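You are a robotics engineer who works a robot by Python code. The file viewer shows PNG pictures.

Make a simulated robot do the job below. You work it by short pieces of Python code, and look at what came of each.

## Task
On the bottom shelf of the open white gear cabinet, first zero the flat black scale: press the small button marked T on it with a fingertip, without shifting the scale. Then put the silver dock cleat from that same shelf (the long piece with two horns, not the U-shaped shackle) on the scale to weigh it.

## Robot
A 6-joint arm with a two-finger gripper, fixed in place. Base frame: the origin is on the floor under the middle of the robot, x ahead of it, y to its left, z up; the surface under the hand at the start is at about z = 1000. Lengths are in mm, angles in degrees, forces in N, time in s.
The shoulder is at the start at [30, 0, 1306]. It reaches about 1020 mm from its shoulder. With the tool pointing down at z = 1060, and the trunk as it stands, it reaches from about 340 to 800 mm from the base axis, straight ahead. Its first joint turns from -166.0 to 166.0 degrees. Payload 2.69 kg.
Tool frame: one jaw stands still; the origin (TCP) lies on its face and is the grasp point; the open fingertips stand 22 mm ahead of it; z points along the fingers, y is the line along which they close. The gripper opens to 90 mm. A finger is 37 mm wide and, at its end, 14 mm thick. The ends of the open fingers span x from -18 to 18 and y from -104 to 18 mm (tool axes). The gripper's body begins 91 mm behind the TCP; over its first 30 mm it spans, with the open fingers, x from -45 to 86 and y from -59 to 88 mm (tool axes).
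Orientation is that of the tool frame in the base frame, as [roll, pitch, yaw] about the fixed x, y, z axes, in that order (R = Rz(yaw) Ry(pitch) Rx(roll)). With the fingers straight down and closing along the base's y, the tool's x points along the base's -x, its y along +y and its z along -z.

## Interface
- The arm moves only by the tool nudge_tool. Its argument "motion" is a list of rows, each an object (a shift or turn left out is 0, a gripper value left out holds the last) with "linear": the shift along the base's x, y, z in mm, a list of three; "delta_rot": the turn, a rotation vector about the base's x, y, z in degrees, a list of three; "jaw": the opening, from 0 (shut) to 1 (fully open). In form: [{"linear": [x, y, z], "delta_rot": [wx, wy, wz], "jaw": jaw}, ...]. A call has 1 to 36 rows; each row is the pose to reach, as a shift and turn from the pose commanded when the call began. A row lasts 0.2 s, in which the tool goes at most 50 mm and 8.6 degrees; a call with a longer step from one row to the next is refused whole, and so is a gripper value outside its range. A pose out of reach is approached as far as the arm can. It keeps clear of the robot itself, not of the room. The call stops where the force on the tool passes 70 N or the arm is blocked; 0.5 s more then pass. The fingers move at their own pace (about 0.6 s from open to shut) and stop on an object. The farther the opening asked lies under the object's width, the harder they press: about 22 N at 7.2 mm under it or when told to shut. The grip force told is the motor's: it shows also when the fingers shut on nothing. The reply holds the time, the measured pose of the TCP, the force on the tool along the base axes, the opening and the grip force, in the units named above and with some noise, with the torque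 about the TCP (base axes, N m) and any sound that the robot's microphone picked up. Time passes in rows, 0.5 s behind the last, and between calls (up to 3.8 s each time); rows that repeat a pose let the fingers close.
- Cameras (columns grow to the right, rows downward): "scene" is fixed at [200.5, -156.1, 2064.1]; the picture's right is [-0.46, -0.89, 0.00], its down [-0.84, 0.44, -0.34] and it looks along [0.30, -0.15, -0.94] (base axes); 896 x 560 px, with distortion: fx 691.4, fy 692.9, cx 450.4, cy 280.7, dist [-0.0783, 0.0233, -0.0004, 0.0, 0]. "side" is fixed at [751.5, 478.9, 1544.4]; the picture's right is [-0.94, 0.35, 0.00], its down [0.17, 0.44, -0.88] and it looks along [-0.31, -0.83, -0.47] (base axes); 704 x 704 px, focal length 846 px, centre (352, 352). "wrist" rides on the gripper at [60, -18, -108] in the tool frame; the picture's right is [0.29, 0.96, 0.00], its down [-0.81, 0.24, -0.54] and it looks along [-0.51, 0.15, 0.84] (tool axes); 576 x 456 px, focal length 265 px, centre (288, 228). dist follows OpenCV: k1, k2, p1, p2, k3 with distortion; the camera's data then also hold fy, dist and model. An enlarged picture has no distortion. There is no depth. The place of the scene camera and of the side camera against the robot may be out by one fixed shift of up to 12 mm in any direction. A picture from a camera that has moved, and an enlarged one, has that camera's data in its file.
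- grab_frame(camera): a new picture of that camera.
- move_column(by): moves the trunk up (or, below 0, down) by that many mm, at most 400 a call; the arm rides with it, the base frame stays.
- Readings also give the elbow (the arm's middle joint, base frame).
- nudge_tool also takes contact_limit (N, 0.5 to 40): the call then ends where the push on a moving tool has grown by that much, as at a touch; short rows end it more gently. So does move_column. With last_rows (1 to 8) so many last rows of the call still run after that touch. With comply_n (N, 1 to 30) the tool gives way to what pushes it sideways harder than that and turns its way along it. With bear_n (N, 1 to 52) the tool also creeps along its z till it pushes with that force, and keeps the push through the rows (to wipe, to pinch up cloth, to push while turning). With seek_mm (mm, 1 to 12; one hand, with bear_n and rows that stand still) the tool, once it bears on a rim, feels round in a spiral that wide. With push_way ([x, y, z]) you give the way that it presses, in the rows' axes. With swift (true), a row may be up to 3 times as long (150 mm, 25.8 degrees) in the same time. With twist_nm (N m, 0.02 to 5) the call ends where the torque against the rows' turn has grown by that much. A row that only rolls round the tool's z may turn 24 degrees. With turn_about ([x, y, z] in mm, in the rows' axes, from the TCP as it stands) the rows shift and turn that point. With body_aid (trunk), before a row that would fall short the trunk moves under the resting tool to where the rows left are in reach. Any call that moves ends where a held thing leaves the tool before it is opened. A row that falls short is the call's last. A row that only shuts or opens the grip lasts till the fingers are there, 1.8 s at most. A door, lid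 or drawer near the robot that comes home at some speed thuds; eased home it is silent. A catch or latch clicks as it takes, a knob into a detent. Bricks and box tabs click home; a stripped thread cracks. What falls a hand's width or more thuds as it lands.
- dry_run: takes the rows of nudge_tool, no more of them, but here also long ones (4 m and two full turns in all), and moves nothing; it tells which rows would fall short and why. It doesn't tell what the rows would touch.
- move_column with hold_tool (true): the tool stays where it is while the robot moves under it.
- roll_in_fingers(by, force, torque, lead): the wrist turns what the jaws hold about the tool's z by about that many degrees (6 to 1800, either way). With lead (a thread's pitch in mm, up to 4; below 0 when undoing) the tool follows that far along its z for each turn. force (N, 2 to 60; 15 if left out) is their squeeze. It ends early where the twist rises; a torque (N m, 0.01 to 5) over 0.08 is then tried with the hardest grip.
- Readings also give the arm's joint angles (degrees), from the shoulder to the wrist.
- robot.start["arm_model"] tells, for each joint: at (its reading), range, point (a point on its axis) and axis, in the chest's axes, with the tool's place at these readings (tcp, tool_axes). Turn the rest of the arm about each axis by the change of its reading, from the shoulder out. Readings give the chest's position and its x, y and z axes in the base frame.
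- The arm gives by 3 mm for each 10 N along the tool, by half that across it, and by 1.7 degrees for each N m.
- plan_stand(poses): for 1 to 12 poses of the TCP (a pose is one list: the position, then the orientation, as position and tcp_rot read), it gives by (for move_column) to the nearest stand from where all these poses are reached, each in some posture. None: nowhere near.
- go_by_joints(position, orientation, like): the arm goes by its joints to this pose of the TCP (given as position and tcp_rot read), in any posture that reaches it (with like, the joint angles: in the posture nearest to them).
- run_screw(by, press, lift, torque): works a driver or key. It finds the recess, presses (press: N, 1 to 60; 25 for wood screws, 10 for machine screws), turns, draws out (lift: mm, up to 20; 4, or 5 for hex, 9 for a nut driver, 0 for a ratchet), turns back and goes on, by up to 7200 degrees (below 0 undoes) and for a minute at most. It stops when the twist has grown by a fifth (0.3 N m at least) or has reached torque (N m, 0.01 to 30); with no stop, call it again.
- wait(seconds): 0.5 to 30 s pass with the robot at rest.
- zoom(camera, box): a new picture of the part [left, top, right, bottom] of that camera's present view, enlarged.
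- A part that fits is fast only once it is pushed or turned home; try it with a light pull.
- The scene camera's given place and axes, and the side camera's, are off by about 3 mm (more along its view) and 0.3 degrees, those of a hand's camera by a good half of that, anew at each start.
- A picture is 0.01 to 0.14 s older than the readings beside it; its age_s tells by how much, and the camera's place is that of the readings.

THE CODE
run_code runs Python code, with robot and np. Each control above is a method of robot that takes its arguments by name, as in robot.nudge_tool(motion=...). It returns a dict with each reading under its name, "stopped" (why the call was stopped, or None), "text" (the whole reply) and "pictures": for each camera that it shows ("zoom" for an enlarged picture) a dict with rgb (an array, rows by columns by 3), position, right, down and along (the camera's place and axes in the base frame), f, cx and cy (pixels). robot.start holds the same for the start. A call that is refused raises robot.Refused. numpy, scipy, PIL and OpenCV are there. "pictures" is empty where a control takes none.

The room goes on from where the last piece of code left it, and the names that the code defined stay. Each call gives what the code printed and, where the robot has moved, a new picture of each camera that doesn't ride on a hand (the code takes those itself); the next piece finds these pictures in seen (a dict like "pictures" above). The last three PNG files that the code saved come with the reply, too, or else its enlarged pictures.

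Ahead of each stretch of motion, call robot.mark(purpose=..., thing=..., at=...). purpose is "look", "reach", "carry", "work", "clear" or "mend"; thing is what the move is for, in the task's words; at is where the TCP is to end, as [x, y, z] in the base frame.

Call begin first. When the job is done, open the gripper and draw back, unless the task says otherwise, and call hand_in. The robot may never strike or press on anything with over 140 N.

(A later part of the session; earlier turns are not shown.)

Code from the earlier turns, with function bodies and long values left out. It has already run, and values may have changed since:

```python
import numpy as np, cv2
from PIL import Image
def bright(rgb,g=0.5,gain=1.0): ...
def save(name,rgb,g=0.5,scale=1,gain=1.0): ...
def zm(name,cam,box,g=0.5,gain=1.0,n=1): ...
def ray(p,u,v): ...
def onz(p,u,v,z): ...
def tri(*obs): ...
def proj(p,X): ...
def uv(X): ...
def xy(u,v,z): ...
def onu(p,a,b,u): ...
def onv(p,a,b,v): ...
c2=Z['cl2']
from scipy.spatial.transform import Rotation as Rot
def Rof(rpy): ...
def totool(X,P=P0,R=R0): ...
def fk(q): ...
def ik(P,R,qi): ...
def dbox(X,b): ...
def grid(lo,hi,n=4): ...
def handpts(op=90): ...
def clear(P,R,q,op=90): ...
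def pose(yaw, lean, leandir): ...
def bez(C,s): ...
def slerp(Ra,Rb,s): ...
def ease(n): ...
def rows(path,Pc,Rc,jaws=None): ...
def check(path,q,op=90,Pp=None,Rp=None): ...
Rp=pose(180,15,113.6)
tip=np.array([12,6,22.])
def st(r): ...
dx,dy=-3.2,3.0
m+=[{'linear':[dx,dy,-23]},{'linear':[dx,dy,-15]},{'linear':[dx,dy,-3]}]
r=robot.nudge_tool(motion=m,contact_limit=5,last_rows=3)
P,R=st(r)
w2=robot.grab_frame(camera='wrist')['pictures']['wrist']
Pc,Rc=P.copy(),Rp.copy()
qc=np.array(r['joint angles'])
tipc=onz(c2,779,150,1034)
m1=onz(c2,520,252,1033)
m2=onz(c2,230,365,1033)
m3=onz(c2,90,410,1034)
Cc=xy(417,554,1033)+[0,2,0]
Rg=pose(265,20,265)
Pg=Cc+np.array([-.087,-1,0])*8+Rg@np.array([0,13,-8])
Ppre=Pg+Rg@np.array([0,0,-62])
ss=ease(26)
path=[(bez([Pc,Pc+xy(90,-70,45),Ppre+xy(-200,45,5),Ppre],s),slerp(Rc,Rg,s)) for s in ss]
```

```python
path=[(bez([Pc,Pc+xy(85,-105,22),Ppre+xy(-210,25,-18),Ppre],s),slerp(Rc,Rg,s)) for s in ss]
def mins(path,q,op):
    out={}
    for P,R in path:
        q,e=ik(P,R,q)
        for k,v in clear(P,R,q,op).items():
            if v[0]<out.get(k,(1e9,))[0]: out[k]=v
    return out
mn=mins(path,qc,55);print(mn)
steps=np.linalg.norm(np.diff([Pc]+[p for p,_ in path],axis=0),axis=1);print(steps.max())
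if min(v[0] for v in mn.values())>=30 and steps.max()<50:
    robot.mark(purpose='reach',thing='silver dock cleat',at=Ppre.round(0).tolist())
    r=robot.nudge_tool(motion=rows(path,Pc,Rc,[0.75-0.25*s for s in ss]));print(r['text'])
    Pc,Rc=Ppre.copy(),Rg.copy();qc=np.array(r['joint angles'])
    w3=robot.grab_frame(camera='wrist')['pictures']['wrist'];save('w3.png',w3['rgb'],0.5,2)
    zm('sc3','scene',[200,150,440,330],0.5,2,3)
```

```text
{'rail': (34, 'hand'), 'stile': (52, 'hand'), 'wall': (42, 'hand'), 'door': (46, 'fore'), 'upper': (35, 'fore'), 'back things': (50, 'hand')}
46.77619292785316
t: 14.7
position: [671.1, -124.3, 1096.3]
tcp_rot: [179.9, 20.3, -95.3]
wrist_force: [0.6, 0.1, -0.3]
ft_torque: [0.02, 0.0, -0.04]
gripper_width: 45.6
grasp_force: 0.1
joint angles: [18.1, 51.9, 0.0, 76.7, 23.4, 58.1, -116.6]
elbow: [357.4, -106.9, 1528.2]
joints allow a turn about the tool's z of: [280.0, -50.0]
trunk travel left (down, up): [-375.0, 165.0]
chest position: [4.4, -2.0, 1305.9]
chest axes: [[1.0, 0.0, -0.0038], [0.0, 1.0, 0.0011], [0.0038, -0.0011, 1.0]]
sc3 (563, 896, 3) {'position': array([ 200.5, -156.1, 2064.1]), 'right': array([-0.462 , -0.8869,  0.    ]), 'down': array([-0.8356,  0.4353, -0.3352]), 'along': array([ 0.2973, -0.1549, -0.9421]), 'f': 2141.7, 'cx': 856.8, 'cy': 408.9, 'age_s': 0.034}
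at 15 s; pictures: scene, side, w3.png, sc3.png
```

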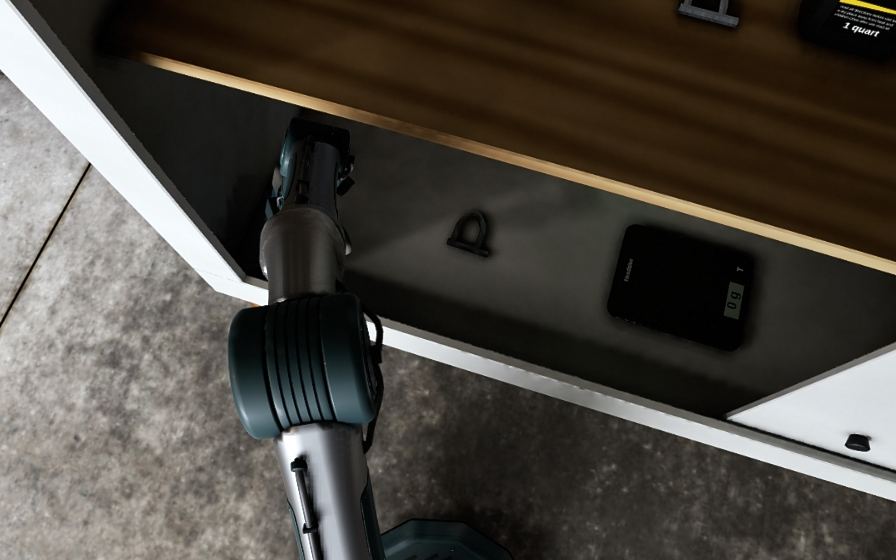

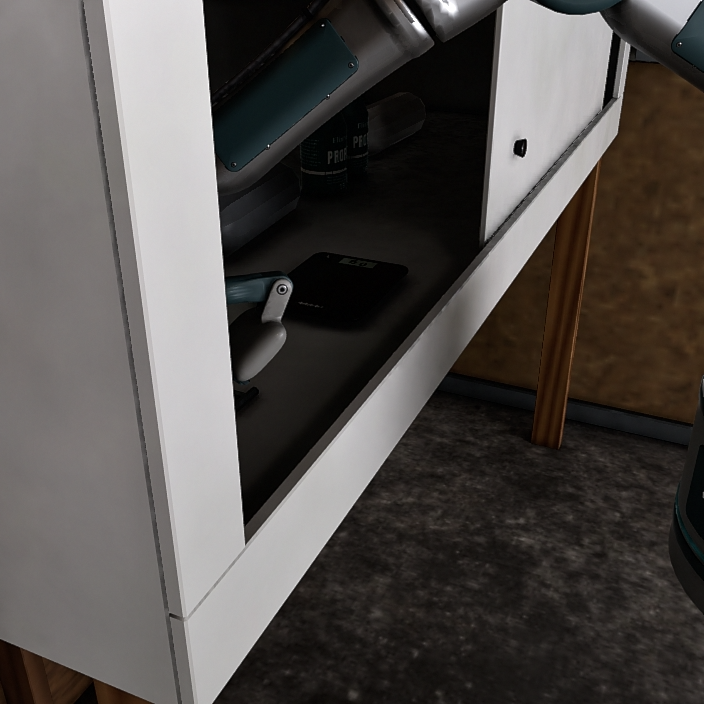

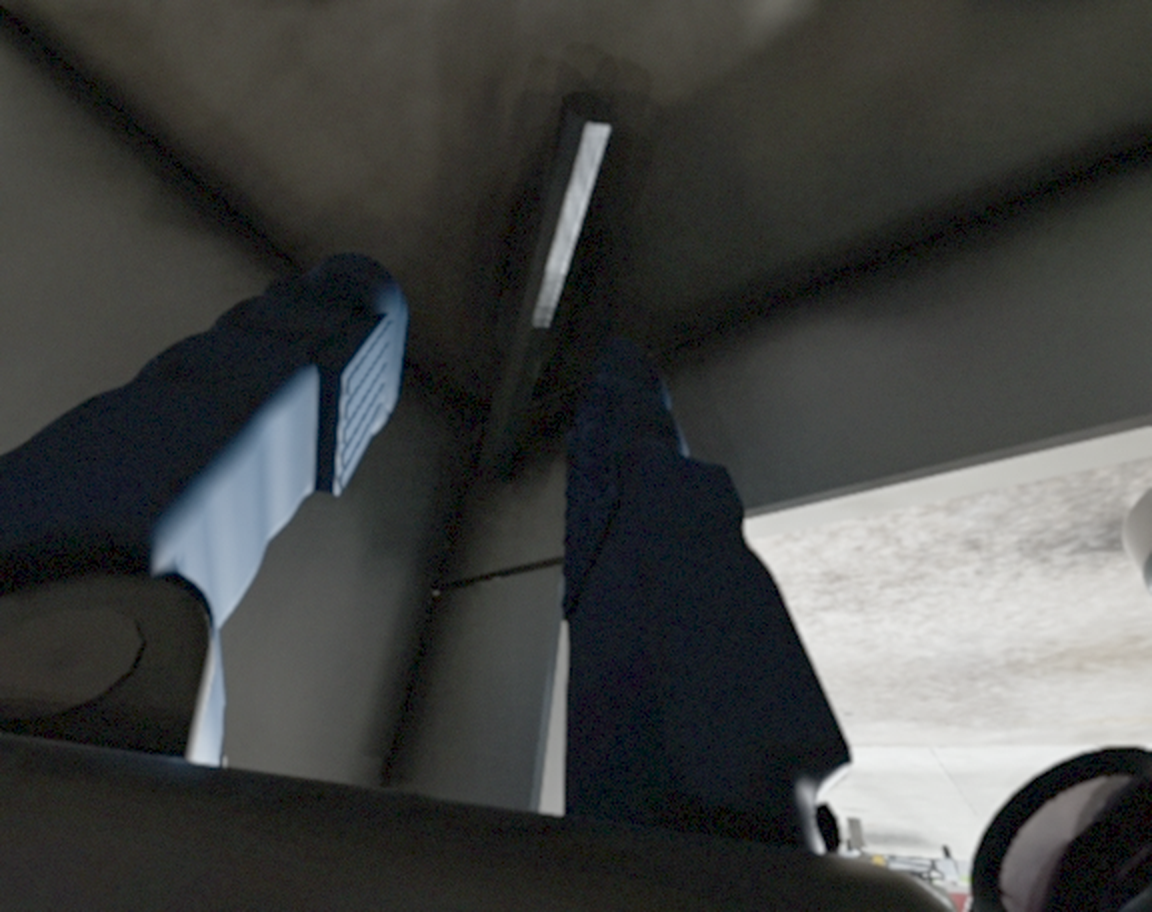

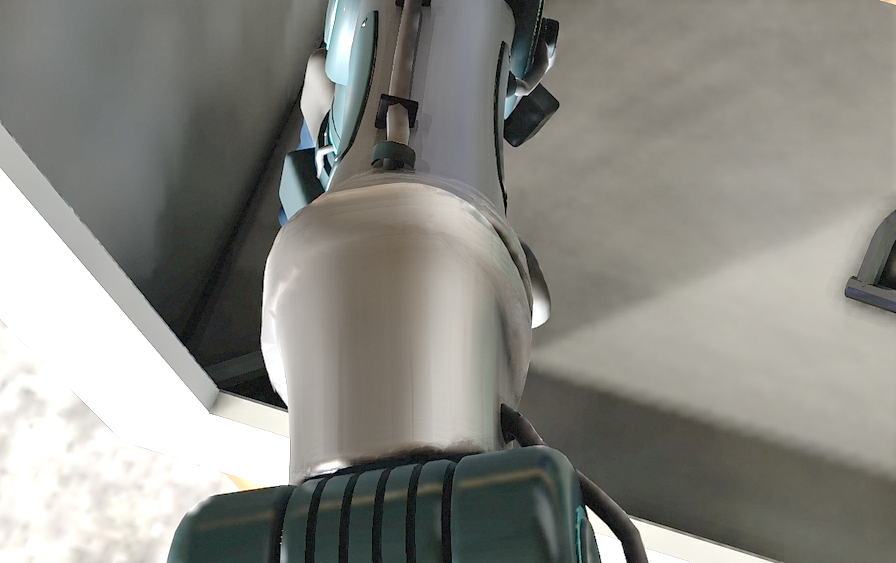

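```python
k=zm('wc','wrist',[180,30,380,250],0.45,4,16)
g=k['rgb'].mean(2);g=cv2.GaussianBlur(g,(0,0),1.0);print(np.percentile(g,[1,10,50,90,99]))
Image.fromarray((np.clip((g-0)/25,0,1)**0.7*255).astype(np.uint8)).resize((1152,912),Image.LANCZOS).save('wc_g.png')
print(tri((c2,779,150),(w3,590/2,112/2)))
for X in (tipc,m1,Cc,m2,m3): print(X.round(1),(proj(k,X)*2).round(0),(proj(w3,X)*2).round(0))
```

```text
wc (456, 576, 3) {'position': array([ 680.2, -219. , 1175. ]), 'right': array([-0.9781, -0.1826, -0.0995]), 'down': array([-0.1902,  0.5922,  0.7831]), 'along': array([-0.0841,  0.7849, -0.6139]), 'f': 549.3, 'cx': 304.6, 'cy': 410.4, 'age_s': 0.027}
[ 0.82646321  1.60681875  5.89158741 24.42705772 91.01355955]
(array([ 681.1, -171.1, 1036.1]), [1.2, 1.2])
[ 681.3 -172.1 1034. ] [648.  83.] [595. 100.]
[ 685.1 -122.1 1033. ] [553. 451.] [549. 278.]
[ 686.6  -94.9 1033. ] [521. 589.] [533. 344.]
[ 689.  -67. 1033.] [490. 699.] [519. 397.]
[ 692.1  -41.4 1034. ] [462. 784.] [505. 438.]
at 15 s; pictures: wc.png, wc_g.png
```

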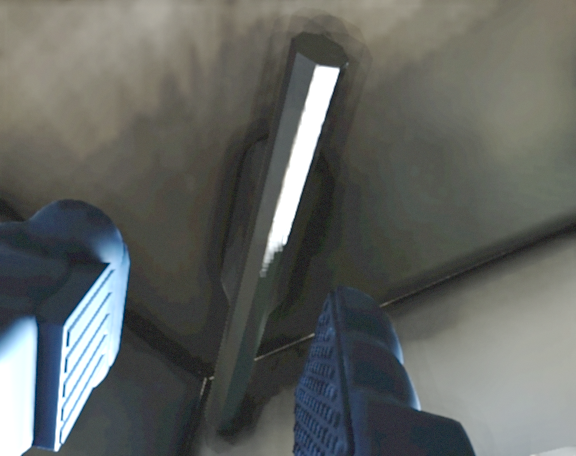

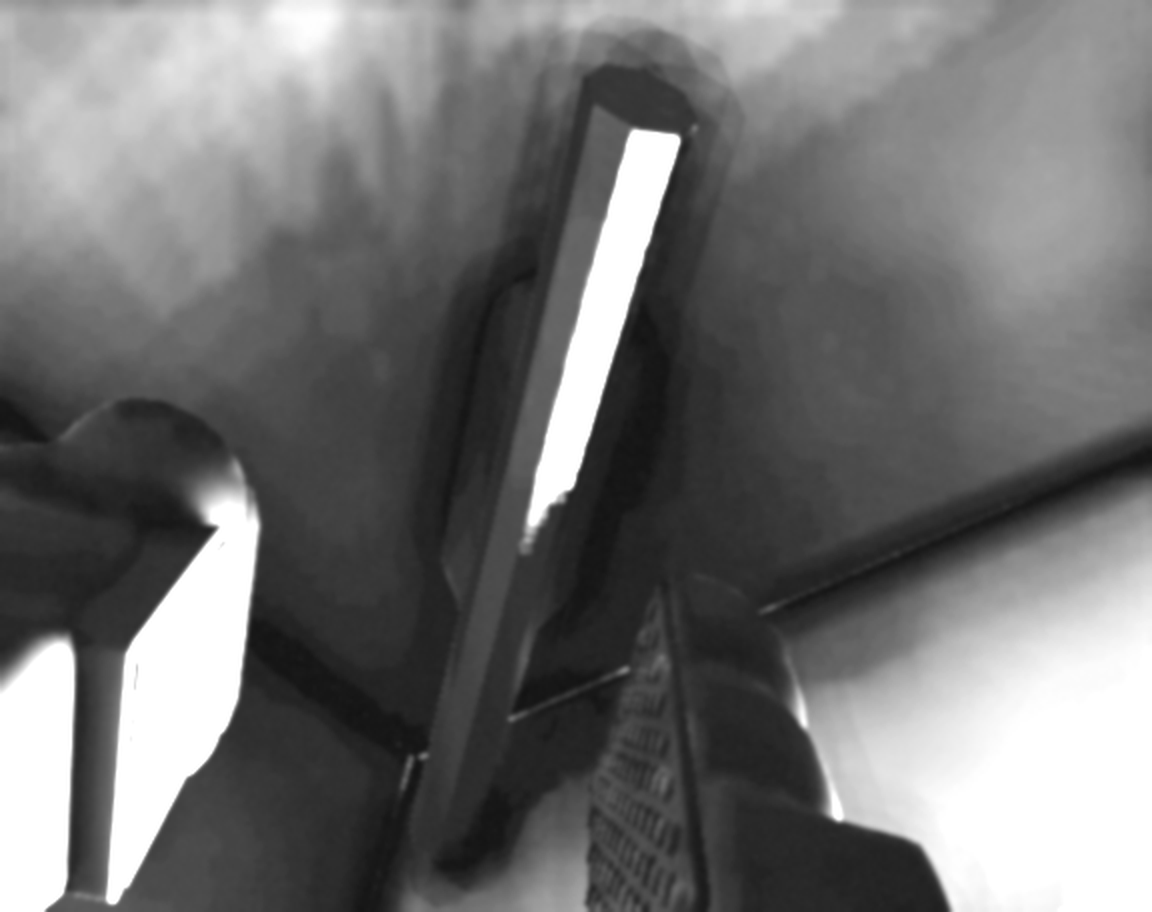

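```python
print(tri((c2,779,150),(k,640/2,98/2)))
for z in (1030,1033,1036):
    print(z,[onz(k,a/2,b/2,z).round(1).tolist() for a,b in [(640,98),(582,320),(518,590),(478,720),(440,860)]])
for z in (1000,1004):
    print('base',z,[onz(k,a/2,b/2,z).round(1).tolist() for a,b in [(535,268),(490,305),(442,560),(460,605),(560,610),(640,400)]])
print('corner',uv(onz(k,415/2,757/2,1000)),'rail foot',uv(onz(k,770/2,610/2,1000)),uv(onz(k,1150/2,450/2,1000)))
print('rail top',uv(onv(w3,437/2,592/2,499)),uv(onv(w3,1150/2,425/2,499)),'stile',uv(onv(w3,555/2,640/2,499)),uv(onv(w3,532/2,810/2,499)))
print('wall vertical',uv(onv(w3,385/2,780/2,499)))
```

```text
(array([ 681.4, -171.4, 1035. ]), [0.8, 0.8])
1030 [[681.9, -169.0, 1030.0], [684.2, -141.2, 1030.0], [687.2, -91.8, 1030.0], [691.0, -57.1, 1030.0], [695.4, -7.0, 1030.0]]
1033 [[681.9, -170.1, 1033.0], [684.1, -142.8, 1033.0], [687.0, -94.4, 1033.0], [690.8, -60.5, 1033.0], [695.1, -11.4, 1033.0]]
1036 [[681.9, -171.1, 1036.0], [684.0, -144.4, 1036.0], [686.9, -97.1, 1036.0], [690.5, -63.8, 1036.0], [694.8, -15.8, 1036.0]]
base 1000 [[693.8, -131.7, 1000.0], [700.3, -124.1, 1000.0], [704.7, -69.1, 1000.0], [700.2, -58.1, 1000.0], [679.3, -62.5, 1000.0], [672.8, -113.4, 1000.0]]
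base 1004 [[693.5, -133.7, 1004.0], [699.8, -126.2, 1004.0], [704.2, -72.5, 1004.0], [699.7, -61.8, 1004.0], [679.3, -66.1, 1004.0], [673.0, -115.8, 1004.0]]
corner [ 496.3  504.2 1000. ] rail foot [ 398.2  503.1 1000. ] [ 325.3  502.8 1000. ]
rail top [ 502.2  499.  1088.1] [ 279.   499.  1086.9] stile [ 435.5  499.  1116. ] [ 436.1  499.  1162.9]
wall vertical [ 502.2  499.  1156.9]
at 15 s; pictures: none, as the robot has not moved
```

```python
P,R=st(r)
def onx(p,a,b,x,P,R):
    o,d=ray(p,a,b);o=R.T@(o-P);d=R.T@d;return (o+d*(x-o[0])/d[0]).round(1)
for wv in (12,14,16):
    print(wv,[onx(w3,a/2,b/2,s*wv,P,R).tolist() for a,b,s in [(390,315,1),(385,410,-1),(340,378,1),(335,495,-1)]])
Cc=np.array([687.7,-95,1032.]);dirc=np.array([0.085,0.996,0])
G=Cc-dirc*4
Pg=G+Rg@np.array([0,9.5,-4.5]);print(Pg,uv(Pg),'lowest tip',min((Pg+Rg@np.array([x,0,22]))[2] for x in (-18,18)))
ss=ease(7)
path=[(bez([P,P+(Pg-P)*0.5+Rg@np.array([0,2,0]),Pg+Rg@np.array([0,4,-6]),Pg],s),slerp(R,Rg,s)) for s in ss]
print(mins(path,qc,45))
for p,_ in path: print(totool(G,p,Rg))
```

```text
12 [[12.0, -47.4, 13.2], [-12.0, -45.6, 11.5], [12.0, -46.1, -20.9], [-12.0, -44.6, -23.6]]
14 [[14.0, -46.2, 8.2], [-14.0, -46.4, 14.8], [14.0, -44.9, -24.4], [-14.0, -45.3, -21.3]]
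16 [[16.0, -45.0, 3.3], [-16.0, -47.1, 18.1], [16.0, -43.7, -28.0], [-16.0, -46.1, -19.0]]
[ 677.76200978  -99.68925438 1036.22861679] [ 408.8  549.7 1036.2] lowest tip 1009.3990165563845
{'rail': (20, 'hand'), 'stile': (26, 'hand'), 'wall': (25, 'hand'), 'door': (426, 'elbow'), 'upper': (56, 'fore'), 'back things': (210, 'hand')}
[ -2.7 -13.9  63. ]
[ -2.1 -13.8  50.2]
[ -1.3 -13.5  34.6]
[ -0.6 -12.7  20.4]
[ -0.2 -11.5  10.8]
[ -0.  -10.3   6. ]
[-0.  -9.5  4.5]
at 15 s; pictures: none, as the robot has not moved
```

```python
robot.mark(purpose='reach',thing='silver dock cleat',at=Pg.round(0).tolist())
r=robot.nudge_tool(motion=rows(path,P,R));print(r['text'])
P,R=st(r);print(totool(G,P,R))
k2=zm('wc2','wrist',[150,60,400,330],0.45,4,8)
if r['stopped'] is None and abs(totool(G,P,R)[1]+9.5)<2.5 and np.linalg.norm(r['wrist_force'])<4:
    r=robot.nudge_tool(motion=[{'jaw':0.3},{'jaw':0.0}]);print(r['text'])
    k3=zm('wc3','wrist',[150,60,400,330],0.45,4,8)
```

```text
t: 16.5
position: [677.5, -99.7, 1036.4]
tcp_rot: [-180.0, 19.6, -94.6]
wrist_force: [0.2, -0.2, 0.2]
ft_torque: [-0.04, -0.05, 0.0]
gripper_width: 45.6
grasp_force: 0.1
joint angles: [15.6, 57.0, 0.0, 76.6, 24.6, 52.6, -117.2]
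elbow: [377.3, -96.7, 1493.2]
joints allow a turn about the tool's z of: [290.0, -50.0]
trunk travel left (down, up): [-375.0, 165.0]
chest position: [4.5, -1.9, 1305.9]
chest axes: [[1.0, 0.0, -0.0039], [0.0, 1.0, 0.001], [0.0039, -0.001, 1.0]]
[ 0.1 -9.8  4.6]
wc2 (456, 576, 3) {'position': array([ 686.9, -193.4, 1118.4]), 'right': array([-0.9761, -0.1929, -0.1001]), 'down': array([-0.1978,  0.5976,  0.7769]), 'along': array([-0.0901,  0.7782, -0.6215]), 'f': 447.5, 'cx': 310.0, 'cy': 283.7, 'age_s': 0.036}
t: 17.5
position: [677.6, -99.9, 1038.8]
tcp_rot: [180.0, 19.7, -94.9]
wrist_force: [0.4, -1.4, 3.1]
mean force: [0.12, -0.14, 1.46]
ft_torque: [-0.07, 0.07, -0.1]
gripper_width: 14.8
grasp_force: 21.9
joint angles: [15.7, 57.0, 0.0, 76.3, 24.5, 53.0, -116.9]
elbow: [377.3, -96.7, 1493.2]
joints allow a turn about the tool's z of: [290.0, -50.0]
trunk travel left (down, up): [-375.0, 165.0]
chest position: [4.3, -1.9, 1305.9]
chest axes: [[1.0, -0.0001, -0.0037], [0.0001, 1.0, 0.001], [0.0037, -0.001, 1.0]]
wc3 (456, 576, 3) {'position': array([ 687.9, -194. , 1119.5]), 'right': array([-0.9769, -0.1906, -0.097 ]), 'down': array([-0.194 ,  0.5991,  0.7769]), 'along': array([-0.09  ,  0.7778, -0.6222]), 'f': 447.5, 'cx': 310.0, 'cy': 283.7, 'age_s': 0.041}
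at 18 s; pictures: scene, side, wc2.png, wc3.png
```

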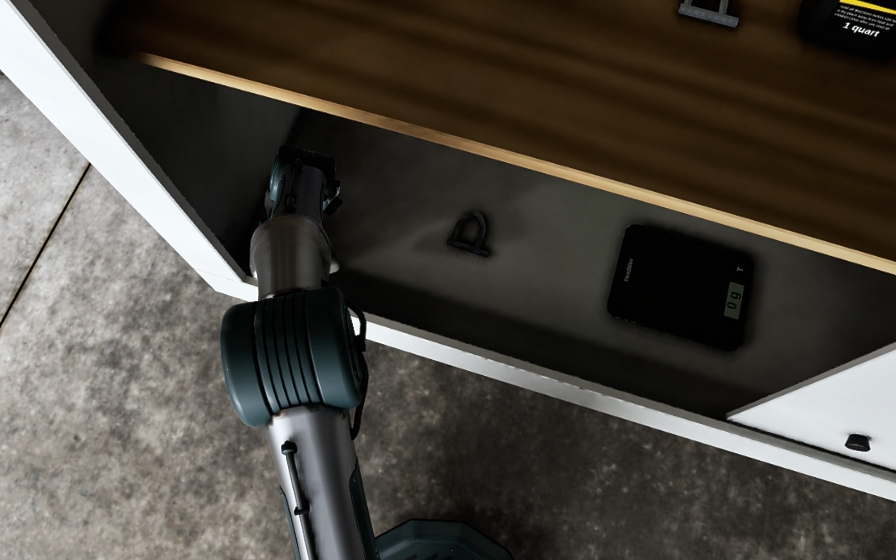

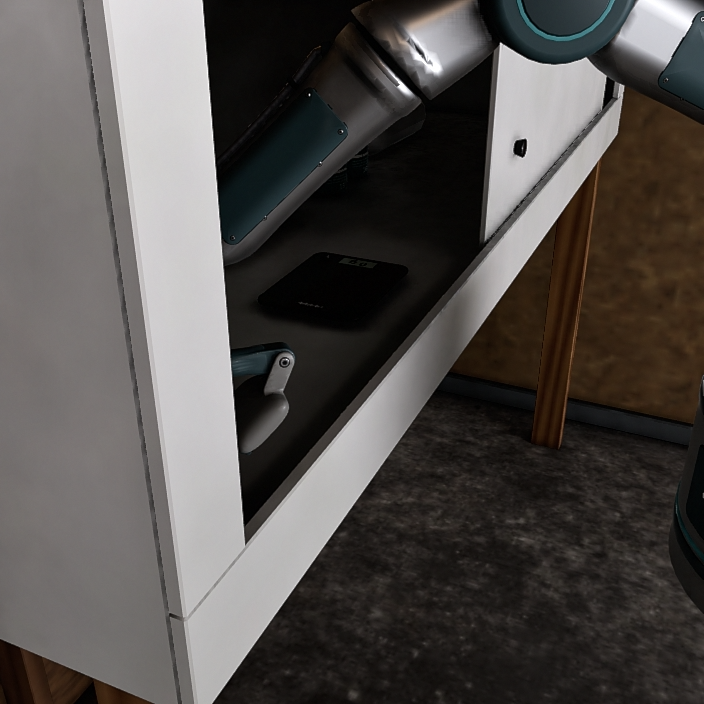

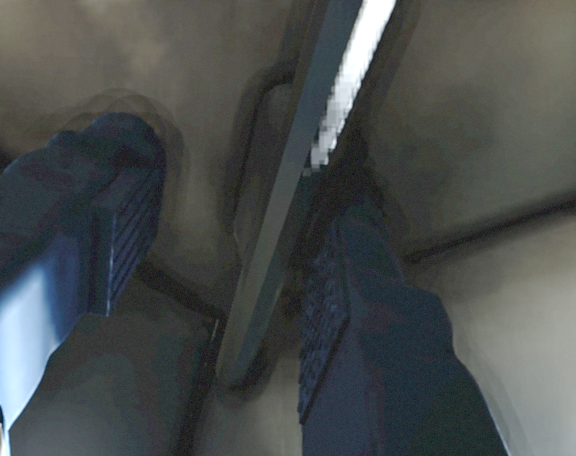

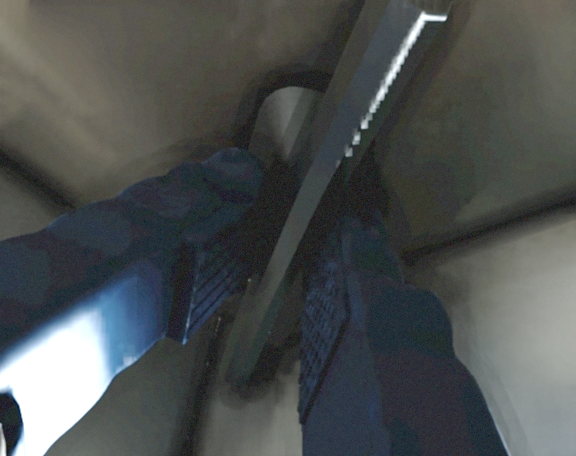

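```python
P,R=st(r);Pgr,Rgr=P.copy(),R.copy()
k4=zm('wc4','wrist',[170,0,450,320],0.45,4,24)
def gsave(name,p,top=25,s=2):
    g=cv2.GaussianBlur(p['rgb'].mean(2),(0,0),0.8)
    Image.fromarray((np.clip(g/top,0,1)**0.6*255).astype(np.uint8)).resize((g.shape[1]*s,g.shape[0]*s),Image.LANCZOS).save(name)
gsave('g4.png',k4)
gsave('g2.png',k2)
k5=zm('wc5','wrist',[230,90,370,220],0.45,4,24);gsave('g5.png',k5,20)
import os;os.remove('wc4.png');os.remove('wc5.png')
```

```text
wc4 (456, 576, 3) {'position': array([ 687.9, -194. , 1119.5]), 'right': array([-0.9769, -0.1906, -0.097 ]), 'down': array([-0.194 ,  0.5991,  0.7769]), 'along': array([-0.09  ,  0.7778, -0.6222]), 'f': 377.6, 'cx': 256.6, 'cy': 324.9, 'age_s': 0.041}
wc5 (456, 576, 3) {'position': array([ 687.9, -194. , 1119.5]), 'right': array([-0.9769, -0.1906, -0.097 ]), 'down': array([-0.194 ,  0.5991,  0.7769]), 'along': array([-0.09  ,  0.7778, -0.6222]), 'f': 929.5, 'cx': 245.9, 'cy': 484.1, 'age_s': 0.041}
at 18 s; pictures: g4.png, g2.png, g5.png
```

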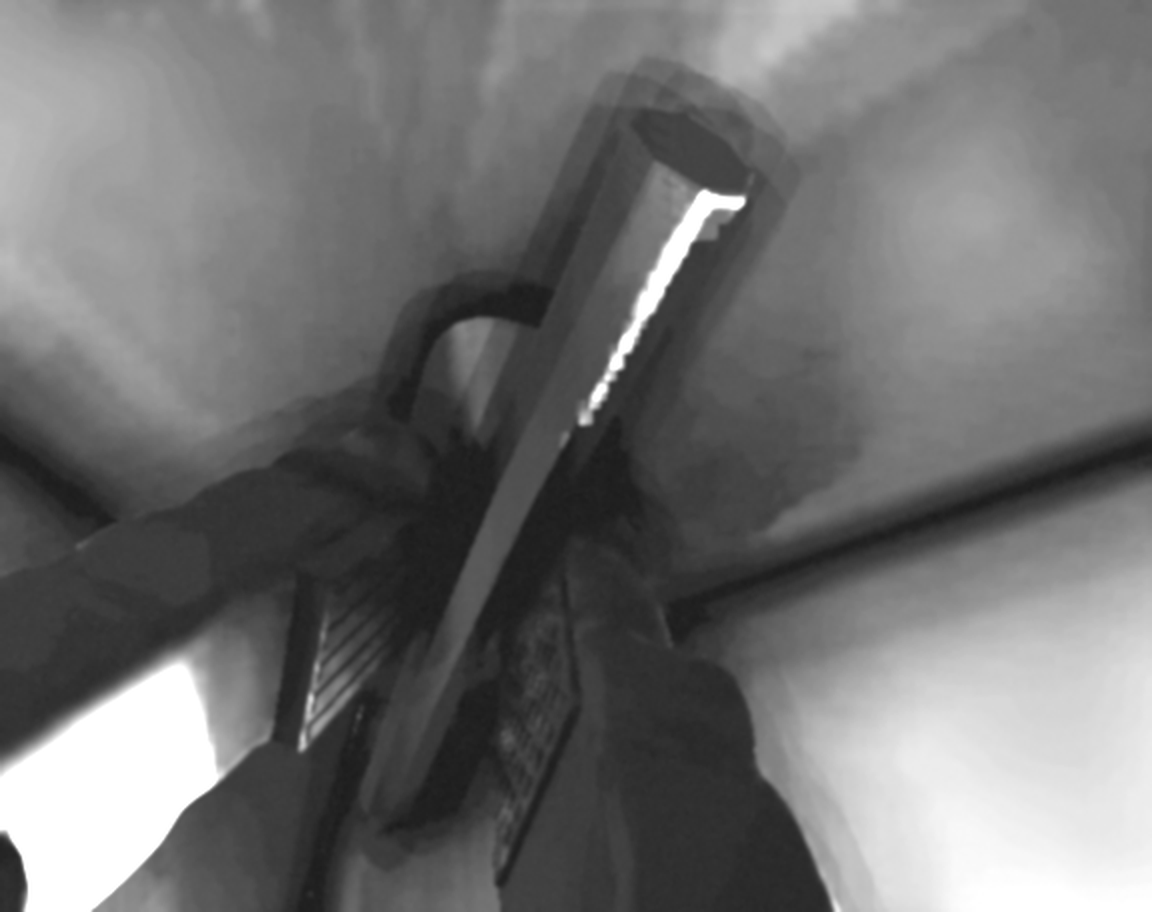

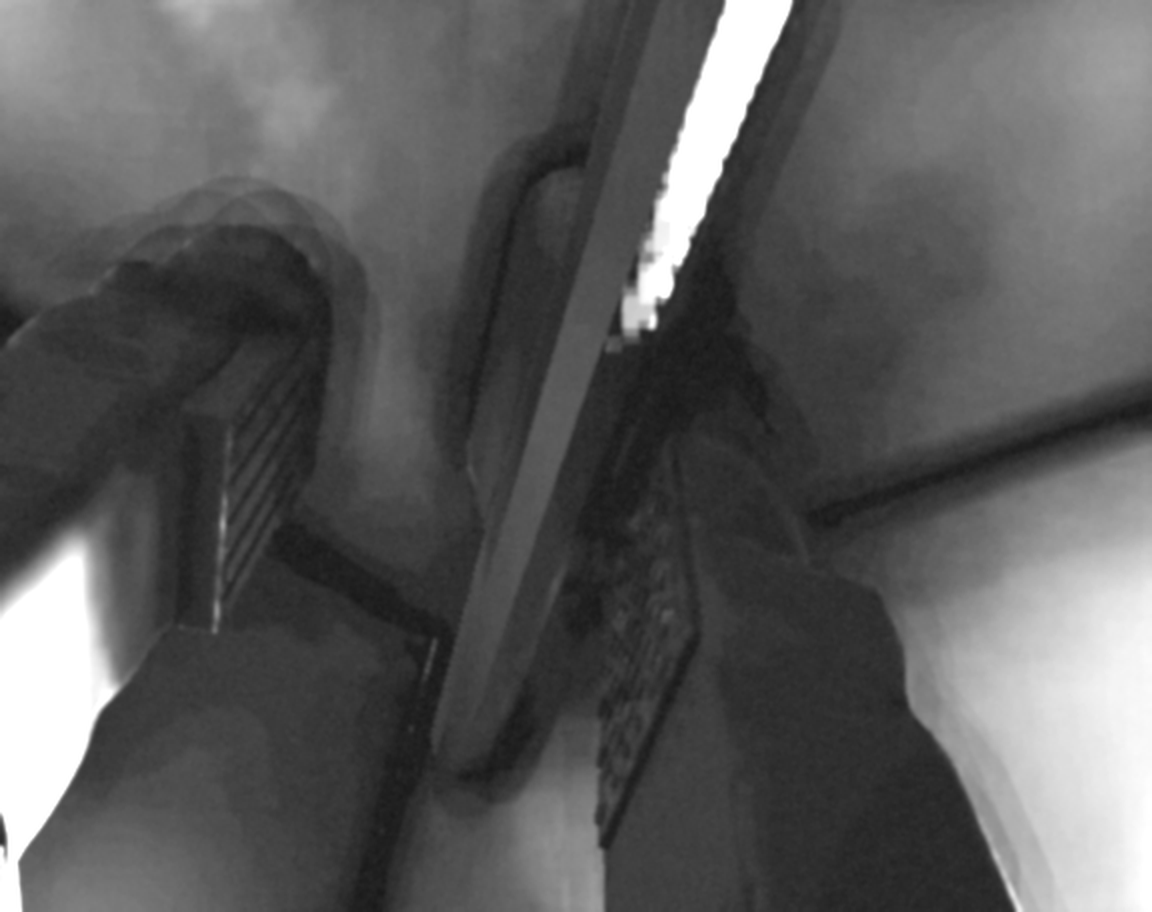

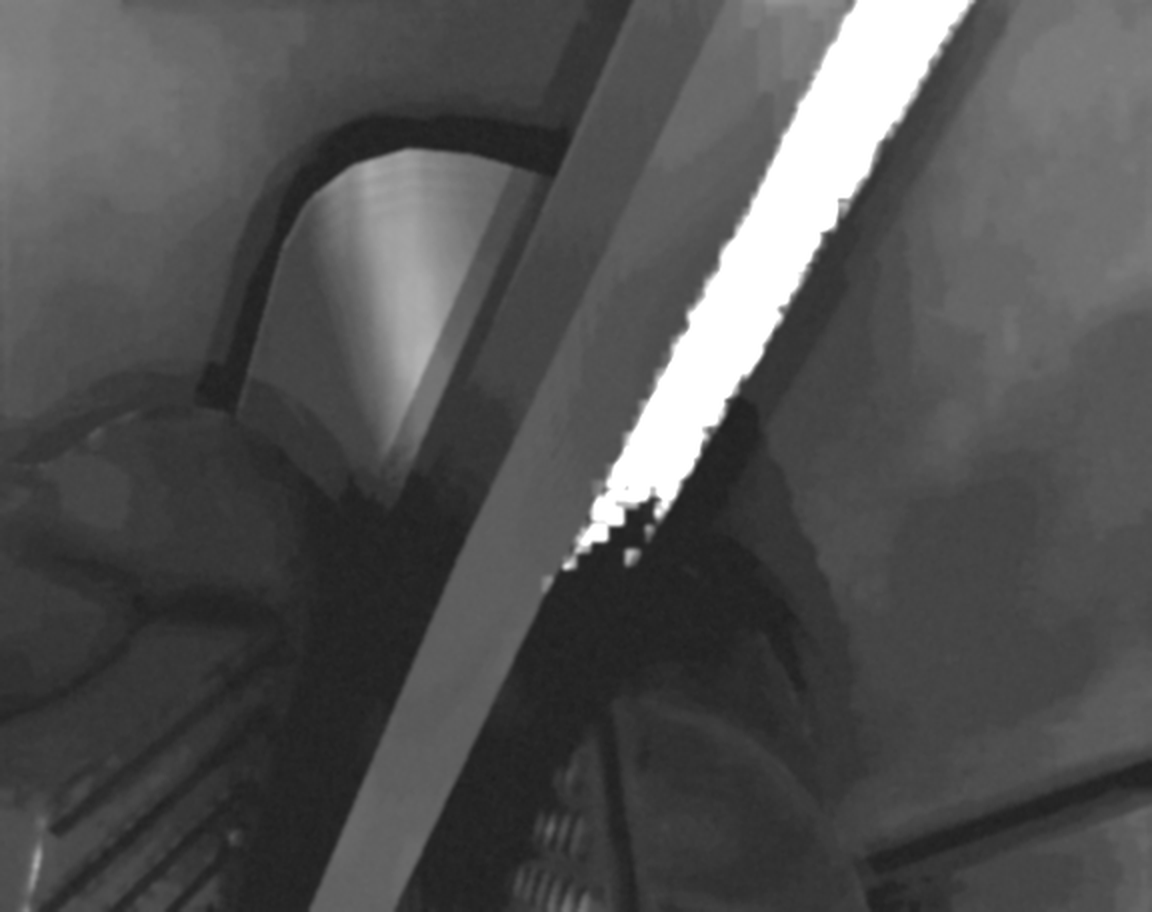

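```python
for z in (1035,1037,1039):
    print(z,'after',[onz(k4,a/2,b/2,z).round(1).tolist() for a,b in [(690,150),(560,420),(465,640),(392,820)]])
print('before',[onz(k2,a/2,b/2,z).round(1).tolist() for a,b,z in [(705,0,1034),(610,340,1033),(530,580,1033),(465,765,1036)]])
print('base before',[onz(k2,a/2,b/2,1004).round(1).tolist() for a,b in [(585,167),(555,170),(528,188),(515,215),(468,450)]])
for z in (1004,1008,1012): print('base after',z,[onz(k5,a/2,b/2,z).round(1).tolist() for a,b in [(550,175),(410,148),(310,200),(283,250),(238,410)]])
qc=np.array(r['joint angles'])
Rz=Rot.from_euler('z',-40,degrees=True).as_matrix()
Rpl=Rz@Rgr
Cs=xy(-203,710,0)+[0,2,0]
Cin=np.array([685.3,-95,1000.])
Ppl=Cs+[0,0,1018.5]+Rz@(Pgr-Cin);print(Ppl,uv(Ppl))
Phov=Ppl+[0,0,22]
ss=ease(26)
path=[(bez([Pgr,Pgr+np.array([-8,-70,80]),xy(100,625,1085),Phov+xy(90,-40,20),Phov],s),slerp(Rgr,Rpl,np.clip((s-0.08)/0.92,0,1))) for s in ss]
qq=check(path,qc,20,Pgr,Rgr)
far=Rgr.T@(np.array([694.5,-18,1036])-Pgr);foot=Rgr.T@(Cin-Pgr)
print([uv(p+R_@far).tolist() for p,R_ in path[:8]]);print([uv(p+R_@foot).tolist() for p,R_ in path])
```

```text
1035 after [[674.0, -169.5, 1035.0], [679.0, -137.0, 1035.0], [684.5, -88.4, 1035.0], [692.4, -9.3, 1035.0]]
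1037 after [[674.4, -170.0, 1037.0], [679.2, -138.3, 1037.0], [684.6, -90.9, 1037.0], [692.3, -13.6, 1037.0]]
1039 after [[674.7, -170.6, 1039.0], [679.4, -139.7, 1039.0], [684.7, -93.4, 1039.0], [692.2, -18.0, 1039.0]]
before [[682.6, -164.8, 1034.0], [683.9, -127.8, 1033.0], [687.6, -78.8, 1033.0], [693.6, -13.7, 1036.0]]
base before [[691.2, -132.0, 1004.0], [695.1, -130.6, 1004.0], [698.3, -127.1, 1004.0], [699.7, -122.7, 1004.0], [703.4, -74.8, 1004.0]]
base after 1004 [[683.3, -131.7, 1004.0], [692.5, -131.3, 1004.0], [698.5, -126.1, 1004.0], [699.9, -122.1, 1004.0], [701.8, -108.4, 1004.0]]
base after 1008 [[683.5, -133.8, 1008.0], [692.4, -133.4, 1008.0], [698.1, -128.5, 1008.0], [699.5, -124.5, 1008.0], [701.4, -111.4, 1008.0]]
base after 1012 [[683.7, -136.0, 1012.0], [692.2, -135.6, 1012.0], [697.8, -130.8, 1012.0], [699.1, -127.0, 1012.0], [700.9, -114.4, 1012.0]]
[ 349.45493656 -642.3926444  1057.3       ] [-207.1  701.3 1057.3]
[ 406.   551.6 1042.1] (5, np.float64(0.0)) [  16.   57.    0.   75.   24.   54. -117.] 0.0 {'rail': (22, 'hand'), 'stile': (29, 'hand'), 'wall': (44, 'hand')}
[ 401.7  554.5 1047. ] (7, np.float64(0.0)) [  16.   57.    0.   75.   24.   54. -117.] 0.0 {'rail': (24, 'hand'), 'stile': (34, 'hand'), 'wall': (48, 'hand')}
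[ 394.9  558.2 1052.9] (10, np.float64(0.0)) [  17.   57.    0.   75.   24.   55. -117.] 0.0 {'rail': (28, 'hand'), 'stile': (42, 'hand'), 'wall': (55, 'hand')}
[ 385.   562.8 1059.6] (13, np.float64(0.0)) [  18.   56.    0.   75.   23.   56. -118.] 0.0 {'rail': (33, 'hand'), 'stile': (52, 'hand'), 'wall': (65, 'hand'), 'upper': (69, 'fore')}
[ 371.4  568.1 1066.4] (16, np.float64(1.3)) [  19.   55.    0.   76.   23.   56. -118.] 0.0 {'rail': (38, 'hand'), 'stile': (66, 'hand'), 'upper': (63, 'fore')}
[ 353.4  574.1 1073. ] (20, np.float64(1.6)) [  21.   54.    0.   78.   23.   56. -118.] 0.0 {'rail': (45, 'hand'), 'upper': (57, 'fore')}
[ 330.7  580.6 1078.9] (24, np.float64(1.8)) [  23.   53.    0.   79.   23.   56. -118.] 0.0 {'rail': (52, 'hand'), 'upper': (50, 'fore')}
[ 303.1  587.6 1083.9] (29, np.float64(2.0)) [  26.   51.    0.   80.   23.   55. -119.] 0.0 {'rail': (59, 'hand'), 'upper': (43, 'fore')}
[ 270.9  594.9 1087.8] (33, np.float64(2.1)) [  29.   50.    0.   82.   23.   55. -120.] 0.0 {'rail': (67, 'hand'), 'upper': (37, 'fore')}
[ 234.5  602.5 1090.6] (37, np.float64(2.2)) [  32.   49.    0.   83.   23.   55. -121.] 0.0 {'upper': (32, 'fore')}
[ 194.7  610.3 1092.5] (41, np.float64(2.3)) [  36.   49.    0.   84.   23.   55. -122.] 0.0 {'upper': (28, 'fore')}
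[ 152.5  618.3 1093.5] (43, np.float64(2.4)) [  40.   49.    0.   84.   23.   56. -123.] 0.0 {'upper': (25, 'fore')}
[ 109.1  626.3 1093.8] (44, np.float64(2.4)) [  44.   49.    0.   84.   22.   57. -124.] 0.0 {'upper': (23, 'fore')}
[  65.7  634.3 1093.6] (44, np.float64(2.4)) [  48.   50.    0.   82.   22.   58. -125.] 0.0 {'upper': (22, 'fore')}
[  23.6  642.3 1093.1] (43, np.float64(2.4)) [  52.   51.    0.   80.   21.   59. -126.] 0.0 {'upper': (22, 'fore')}
[ -16.4  650.2 1092.3] (41, np.float64(2.3)) [  55.   52.    0.   77.   21.   61. -126.] 0.0 {'upper': (23, 'fore')}
[ -53.1  657.8 1091.4] (38, np.float64(2.2)) [  58.   54.    0.   74.   20.   63. -127.] 0.0 {'upper': (26, 'fore')}
[ -86.   665.1 1090.2] (34, np.float64(2.1)) [  61.   56.    0.   70.   20.   64. -126.] 0.0 {'upper': (29, 'fore')}
[-114.7  672.  1089. ] (30, np.float64(2.0)) [  63.   58.    0.   66.   19.   66. -126.] 0.0 {'upper': (33, 'fore')}
[-139.1  678.3 1087.5] (25, np.float64(1.8)) [  65.   60.    0.   63.   19.   68. -125.] 0.0 {'upper': (38, 'fore')}
[-159.2  684.1 1086. ] (21, np.float64(1.6)) [  66.   61.    0.   59.   19.   70. -124.] 0.0 {'door': (63, 'hand'), 'upper': (43, 'fore')}
[-175.3  689.2 1084.4] (17, np.float64(1.4)) [  67.   63.    0.   56.   19.   71. -123.] 0.0 {'door': (53, 'fore'), 'upper': (48, 'fore')}
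[-187.7  693.5 1082.8] (13, np.float64(1.2)) [  68.   65.    0.   53.   19.   72. -123.] 0.0 {'door': (45, 'fore'), 'upper': (53, 'fore')}
[-196.9  697.  1081.3] (10, np.float64(1.0)) [  69.   66.    0.   50.   19.   73. -122.] 0.0 {'door': (39, 'fore'), 'upper': (57, 'fore')}
[-203.2  699.6 1080.1] (7, np.float64(0.7)) [  69.   67.    0.   48.   19.   74. -121.] 0.0 {'door': (34, 'fore'), 'upper': (60, 'fore')}
[-207.1  701.3 1079.3] (4, np.float64(0.5)) [  69.   68.    0.   47.   19.   75. -121.] 0.0 {'door': (32, 'fore'), 'upper': (63, 'fore')}
[[475.9, 505.7, 1039.3], [471.6, 508.5, 1044.2], [464.8, 512.2, 1050.1], [454.9, 516.8, 1056.8], [442.3, 523.7, 1063.6], [425.5, 531.7, 1070.2], [404.1, 540.6, 1076.1], [377.9, 550.1, 1081.1]]
[[414.9, 553.6, 1003.3], [410.6, 556.4, 1008.2], [403.8, 560.2, 1014.1], [394.0, 564.8, 1020.8], [380.3, 570.3, 1027.6], [362.2, 576.5, 1034.2], [339.4, 583.3, 1040.1], [311.8, 590.6, 1045.1], [279.4, 598.3, 1049.0], [242.9, 606.2, 1051.8], [202.9, 614.3, 1053.7], [160.6, 622.6, 1054.7], [117.0, 631.0, 1055.0], [73.4, 639.3, 1054.8], [31.0, 647.6, 1054.3], [-9.2, 655.8, 1053.5], [-46.1, 663.7, 1052.6], [-79.3, 671.2, 1051.4], [-108.2, 678.3, 1050.2], [-132.8, 684.9, 1048.7], [-153.1, 690.9, 1047.2], [-169.3, 696.1, 1045.6], [-181.9, 700.6, 1044.0], [-191.2, 704.2, 1042.5], [-197.6, 706.8, 1041.3], [-201.6, 708.6, 1040.5]]
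at 18 s; pictures: none, as the robot has not moved
```

```python
Rz=Rot.from_euler('z',-37,degrees=True).as_matrix()
Rpl=Rz@Rgr
Cs=xy(-199,711,0)+[0,2,0]
Ppl=Cs+[0,0,1018.5]+Rz@(Pgr-Cin)
Phov=Ppl+[0,0,18]
path=[(bez([Pgr,Pgr+np.array([-8,-65,70]),xy(100,615,1065),Phov+xy(90,-45,14),Phov],s),slerp(Rgr,Rpl,np.clip((s-0.08)/0.92,0,1))) for s in ss]
mn=mins(path[3:],qc,20);print(mn)
print([uv(p+R_@foot).tolist() for p,R_ in path[6::2]])
steps=np.linalg.norm(np.diff([Pgr]+[p for p,_ in path],axis=0),axis=1);print(steps.max())
if min(v[0] for v in mn.values())>=30 and steps.max()<50:
    robot.mark(purpose='carry',thing='silver dock cleat',at=Ppl.round(0).tolist())
    r=robot.nudge_tool(motion=rows(path,Pgr,Rgr));print(r['text'])
    qc=np.array(r['joint angles']);P,R=st(r)
    w6=robot.grab_frame(camera='wrist')['pictures']['wrist'];save('w6.png',w6['rgb'],0.5,2)
    zm('s6','side',[265,215,405,335],0.45,2.5,8)
    zm('sc6','scene',[595,205,775,365],0.45,2.5,4)
```

```text
{'rail': (32, 'hand'), 'stile': (51, 'hand'), 'wall': (64, 'hand'), 'door': (36, 'fore'), 'upper': (28, 'fore'), 'back things': (122, 'hand')}
[[340.9, 580.4, 1033.0], [281.2, 594.0, 1039.2], [204.9, 609.0, 1041.8], [119.1, 625.3, 1042.2], [33.4, 642.4, 1042.0], [-43.2, 659.5, 1041.7], [-104.8, 675.6, 1041.4], [-149.3, 689.7, 1040.4], [-177.9, 700.6, 1038.7], [-193.6, 707.6, 1037.1]]
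44.03633456107565
at 18 s; pictures: none, as the robot has not moved
```

```python
path=[(bez([Pgr,Pgr+np.array([-8,-65,70]),xy(100,595,1060),Phov+xy(90,-55,14),Phov],s),slerp(Rgr,Rpl,np.clip((s-0.08)/0.92,0,1))) for s in ss]
mn=mins(path[3:],qc,20);print(mn)
steps=np.linalg.norm(np.diff([Pgr]+[p for p,_ in path],axis=0),axis=1);print(steps.max())
if min(v[0] for v in mn.values())>=29 and steps.max()<50:
    robot.mark(purpose='carry',thing='silver dock cleat',at=Ppl.round(0).tolist())
    r=robot.nudge_tool(motion=rows(path,Pgr,Rgr));print(r['text'])
    qc=np.array(r['joint angles']);P,R=st(r)
    w6=robot.grab_frame(camera='wrist')['pictures']['wrist'];save('w6.png',w6['rgb'],0.5,2)
    zm('s6','side',[265,215,405,335],0.45,2.5,8)
    zm('sc6','scene',[595,205,775,365],0.45,2.5,4)
```

```text
{'rail': (31, 'hand'), 'stile': (50, 'hand'), 'wall': (64, 'hand'), 'door': (36, 'fore'), 'upper': (31, 'fore'), 'back things': (122, 'hand')}
43.9656993053323
t: 23.0
position: [354.0, -641.0, 1073.4]
tcp_rot: [-179.9, 20.0, -131.6]
wrist_force: [-0.5, 0.1, -2.2]
ft_torque: [0.03, 0.02, 0.01]
gripper_width: 14.0
grasp_force: 22.2
joint angles: [69.1, 67.7, 0.0, 47.4, 18.4, 74.9, -123.9]
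elbow: [168.8, -363.7, 1422.1]
joints allow a turn about the tool's z of: [290.0, -50.0]
trunk travel left (down, up): [-375.0, 165.0]
chest position: [2.4, -5.5, 1306.2]
chest axes: [[1.0, 0.0, -0.002], [0.0, 1.0, 0.0041], [0.002, -0.0041, 1.0]]
s6 (704, 704, 3) {'position': array([ 751.5,  478.9, 1544.4]), 'right': array([-0.937 ,  0.3493,  0.    ]), 'down': array([ 0.1654,  0.4437, -0.8808]), 'along': array([-0.3076, -0.8253, -0.4736]), 'f': 4254.9, 'cx': 437.5, 'cy': 739.2, 'age_s': 0.025}
sc6 (563, 896, 3) {'position': array([ 200.5, -156.1, 2064.1]), 'right': array([-0.462 , -0.8869,  0.    ]), 'down': array([-0.8356,  0.4353, -0.3352]), 'along': array([ 0.2973, -0.1549, -0.9421]), 'f': 2395.8, 'cx': -376.0, 'cy': 266.1, 'age_s': 0.04}
at 23 s; pictures: scene, side, w6.png, s6.png, sc6.png
```

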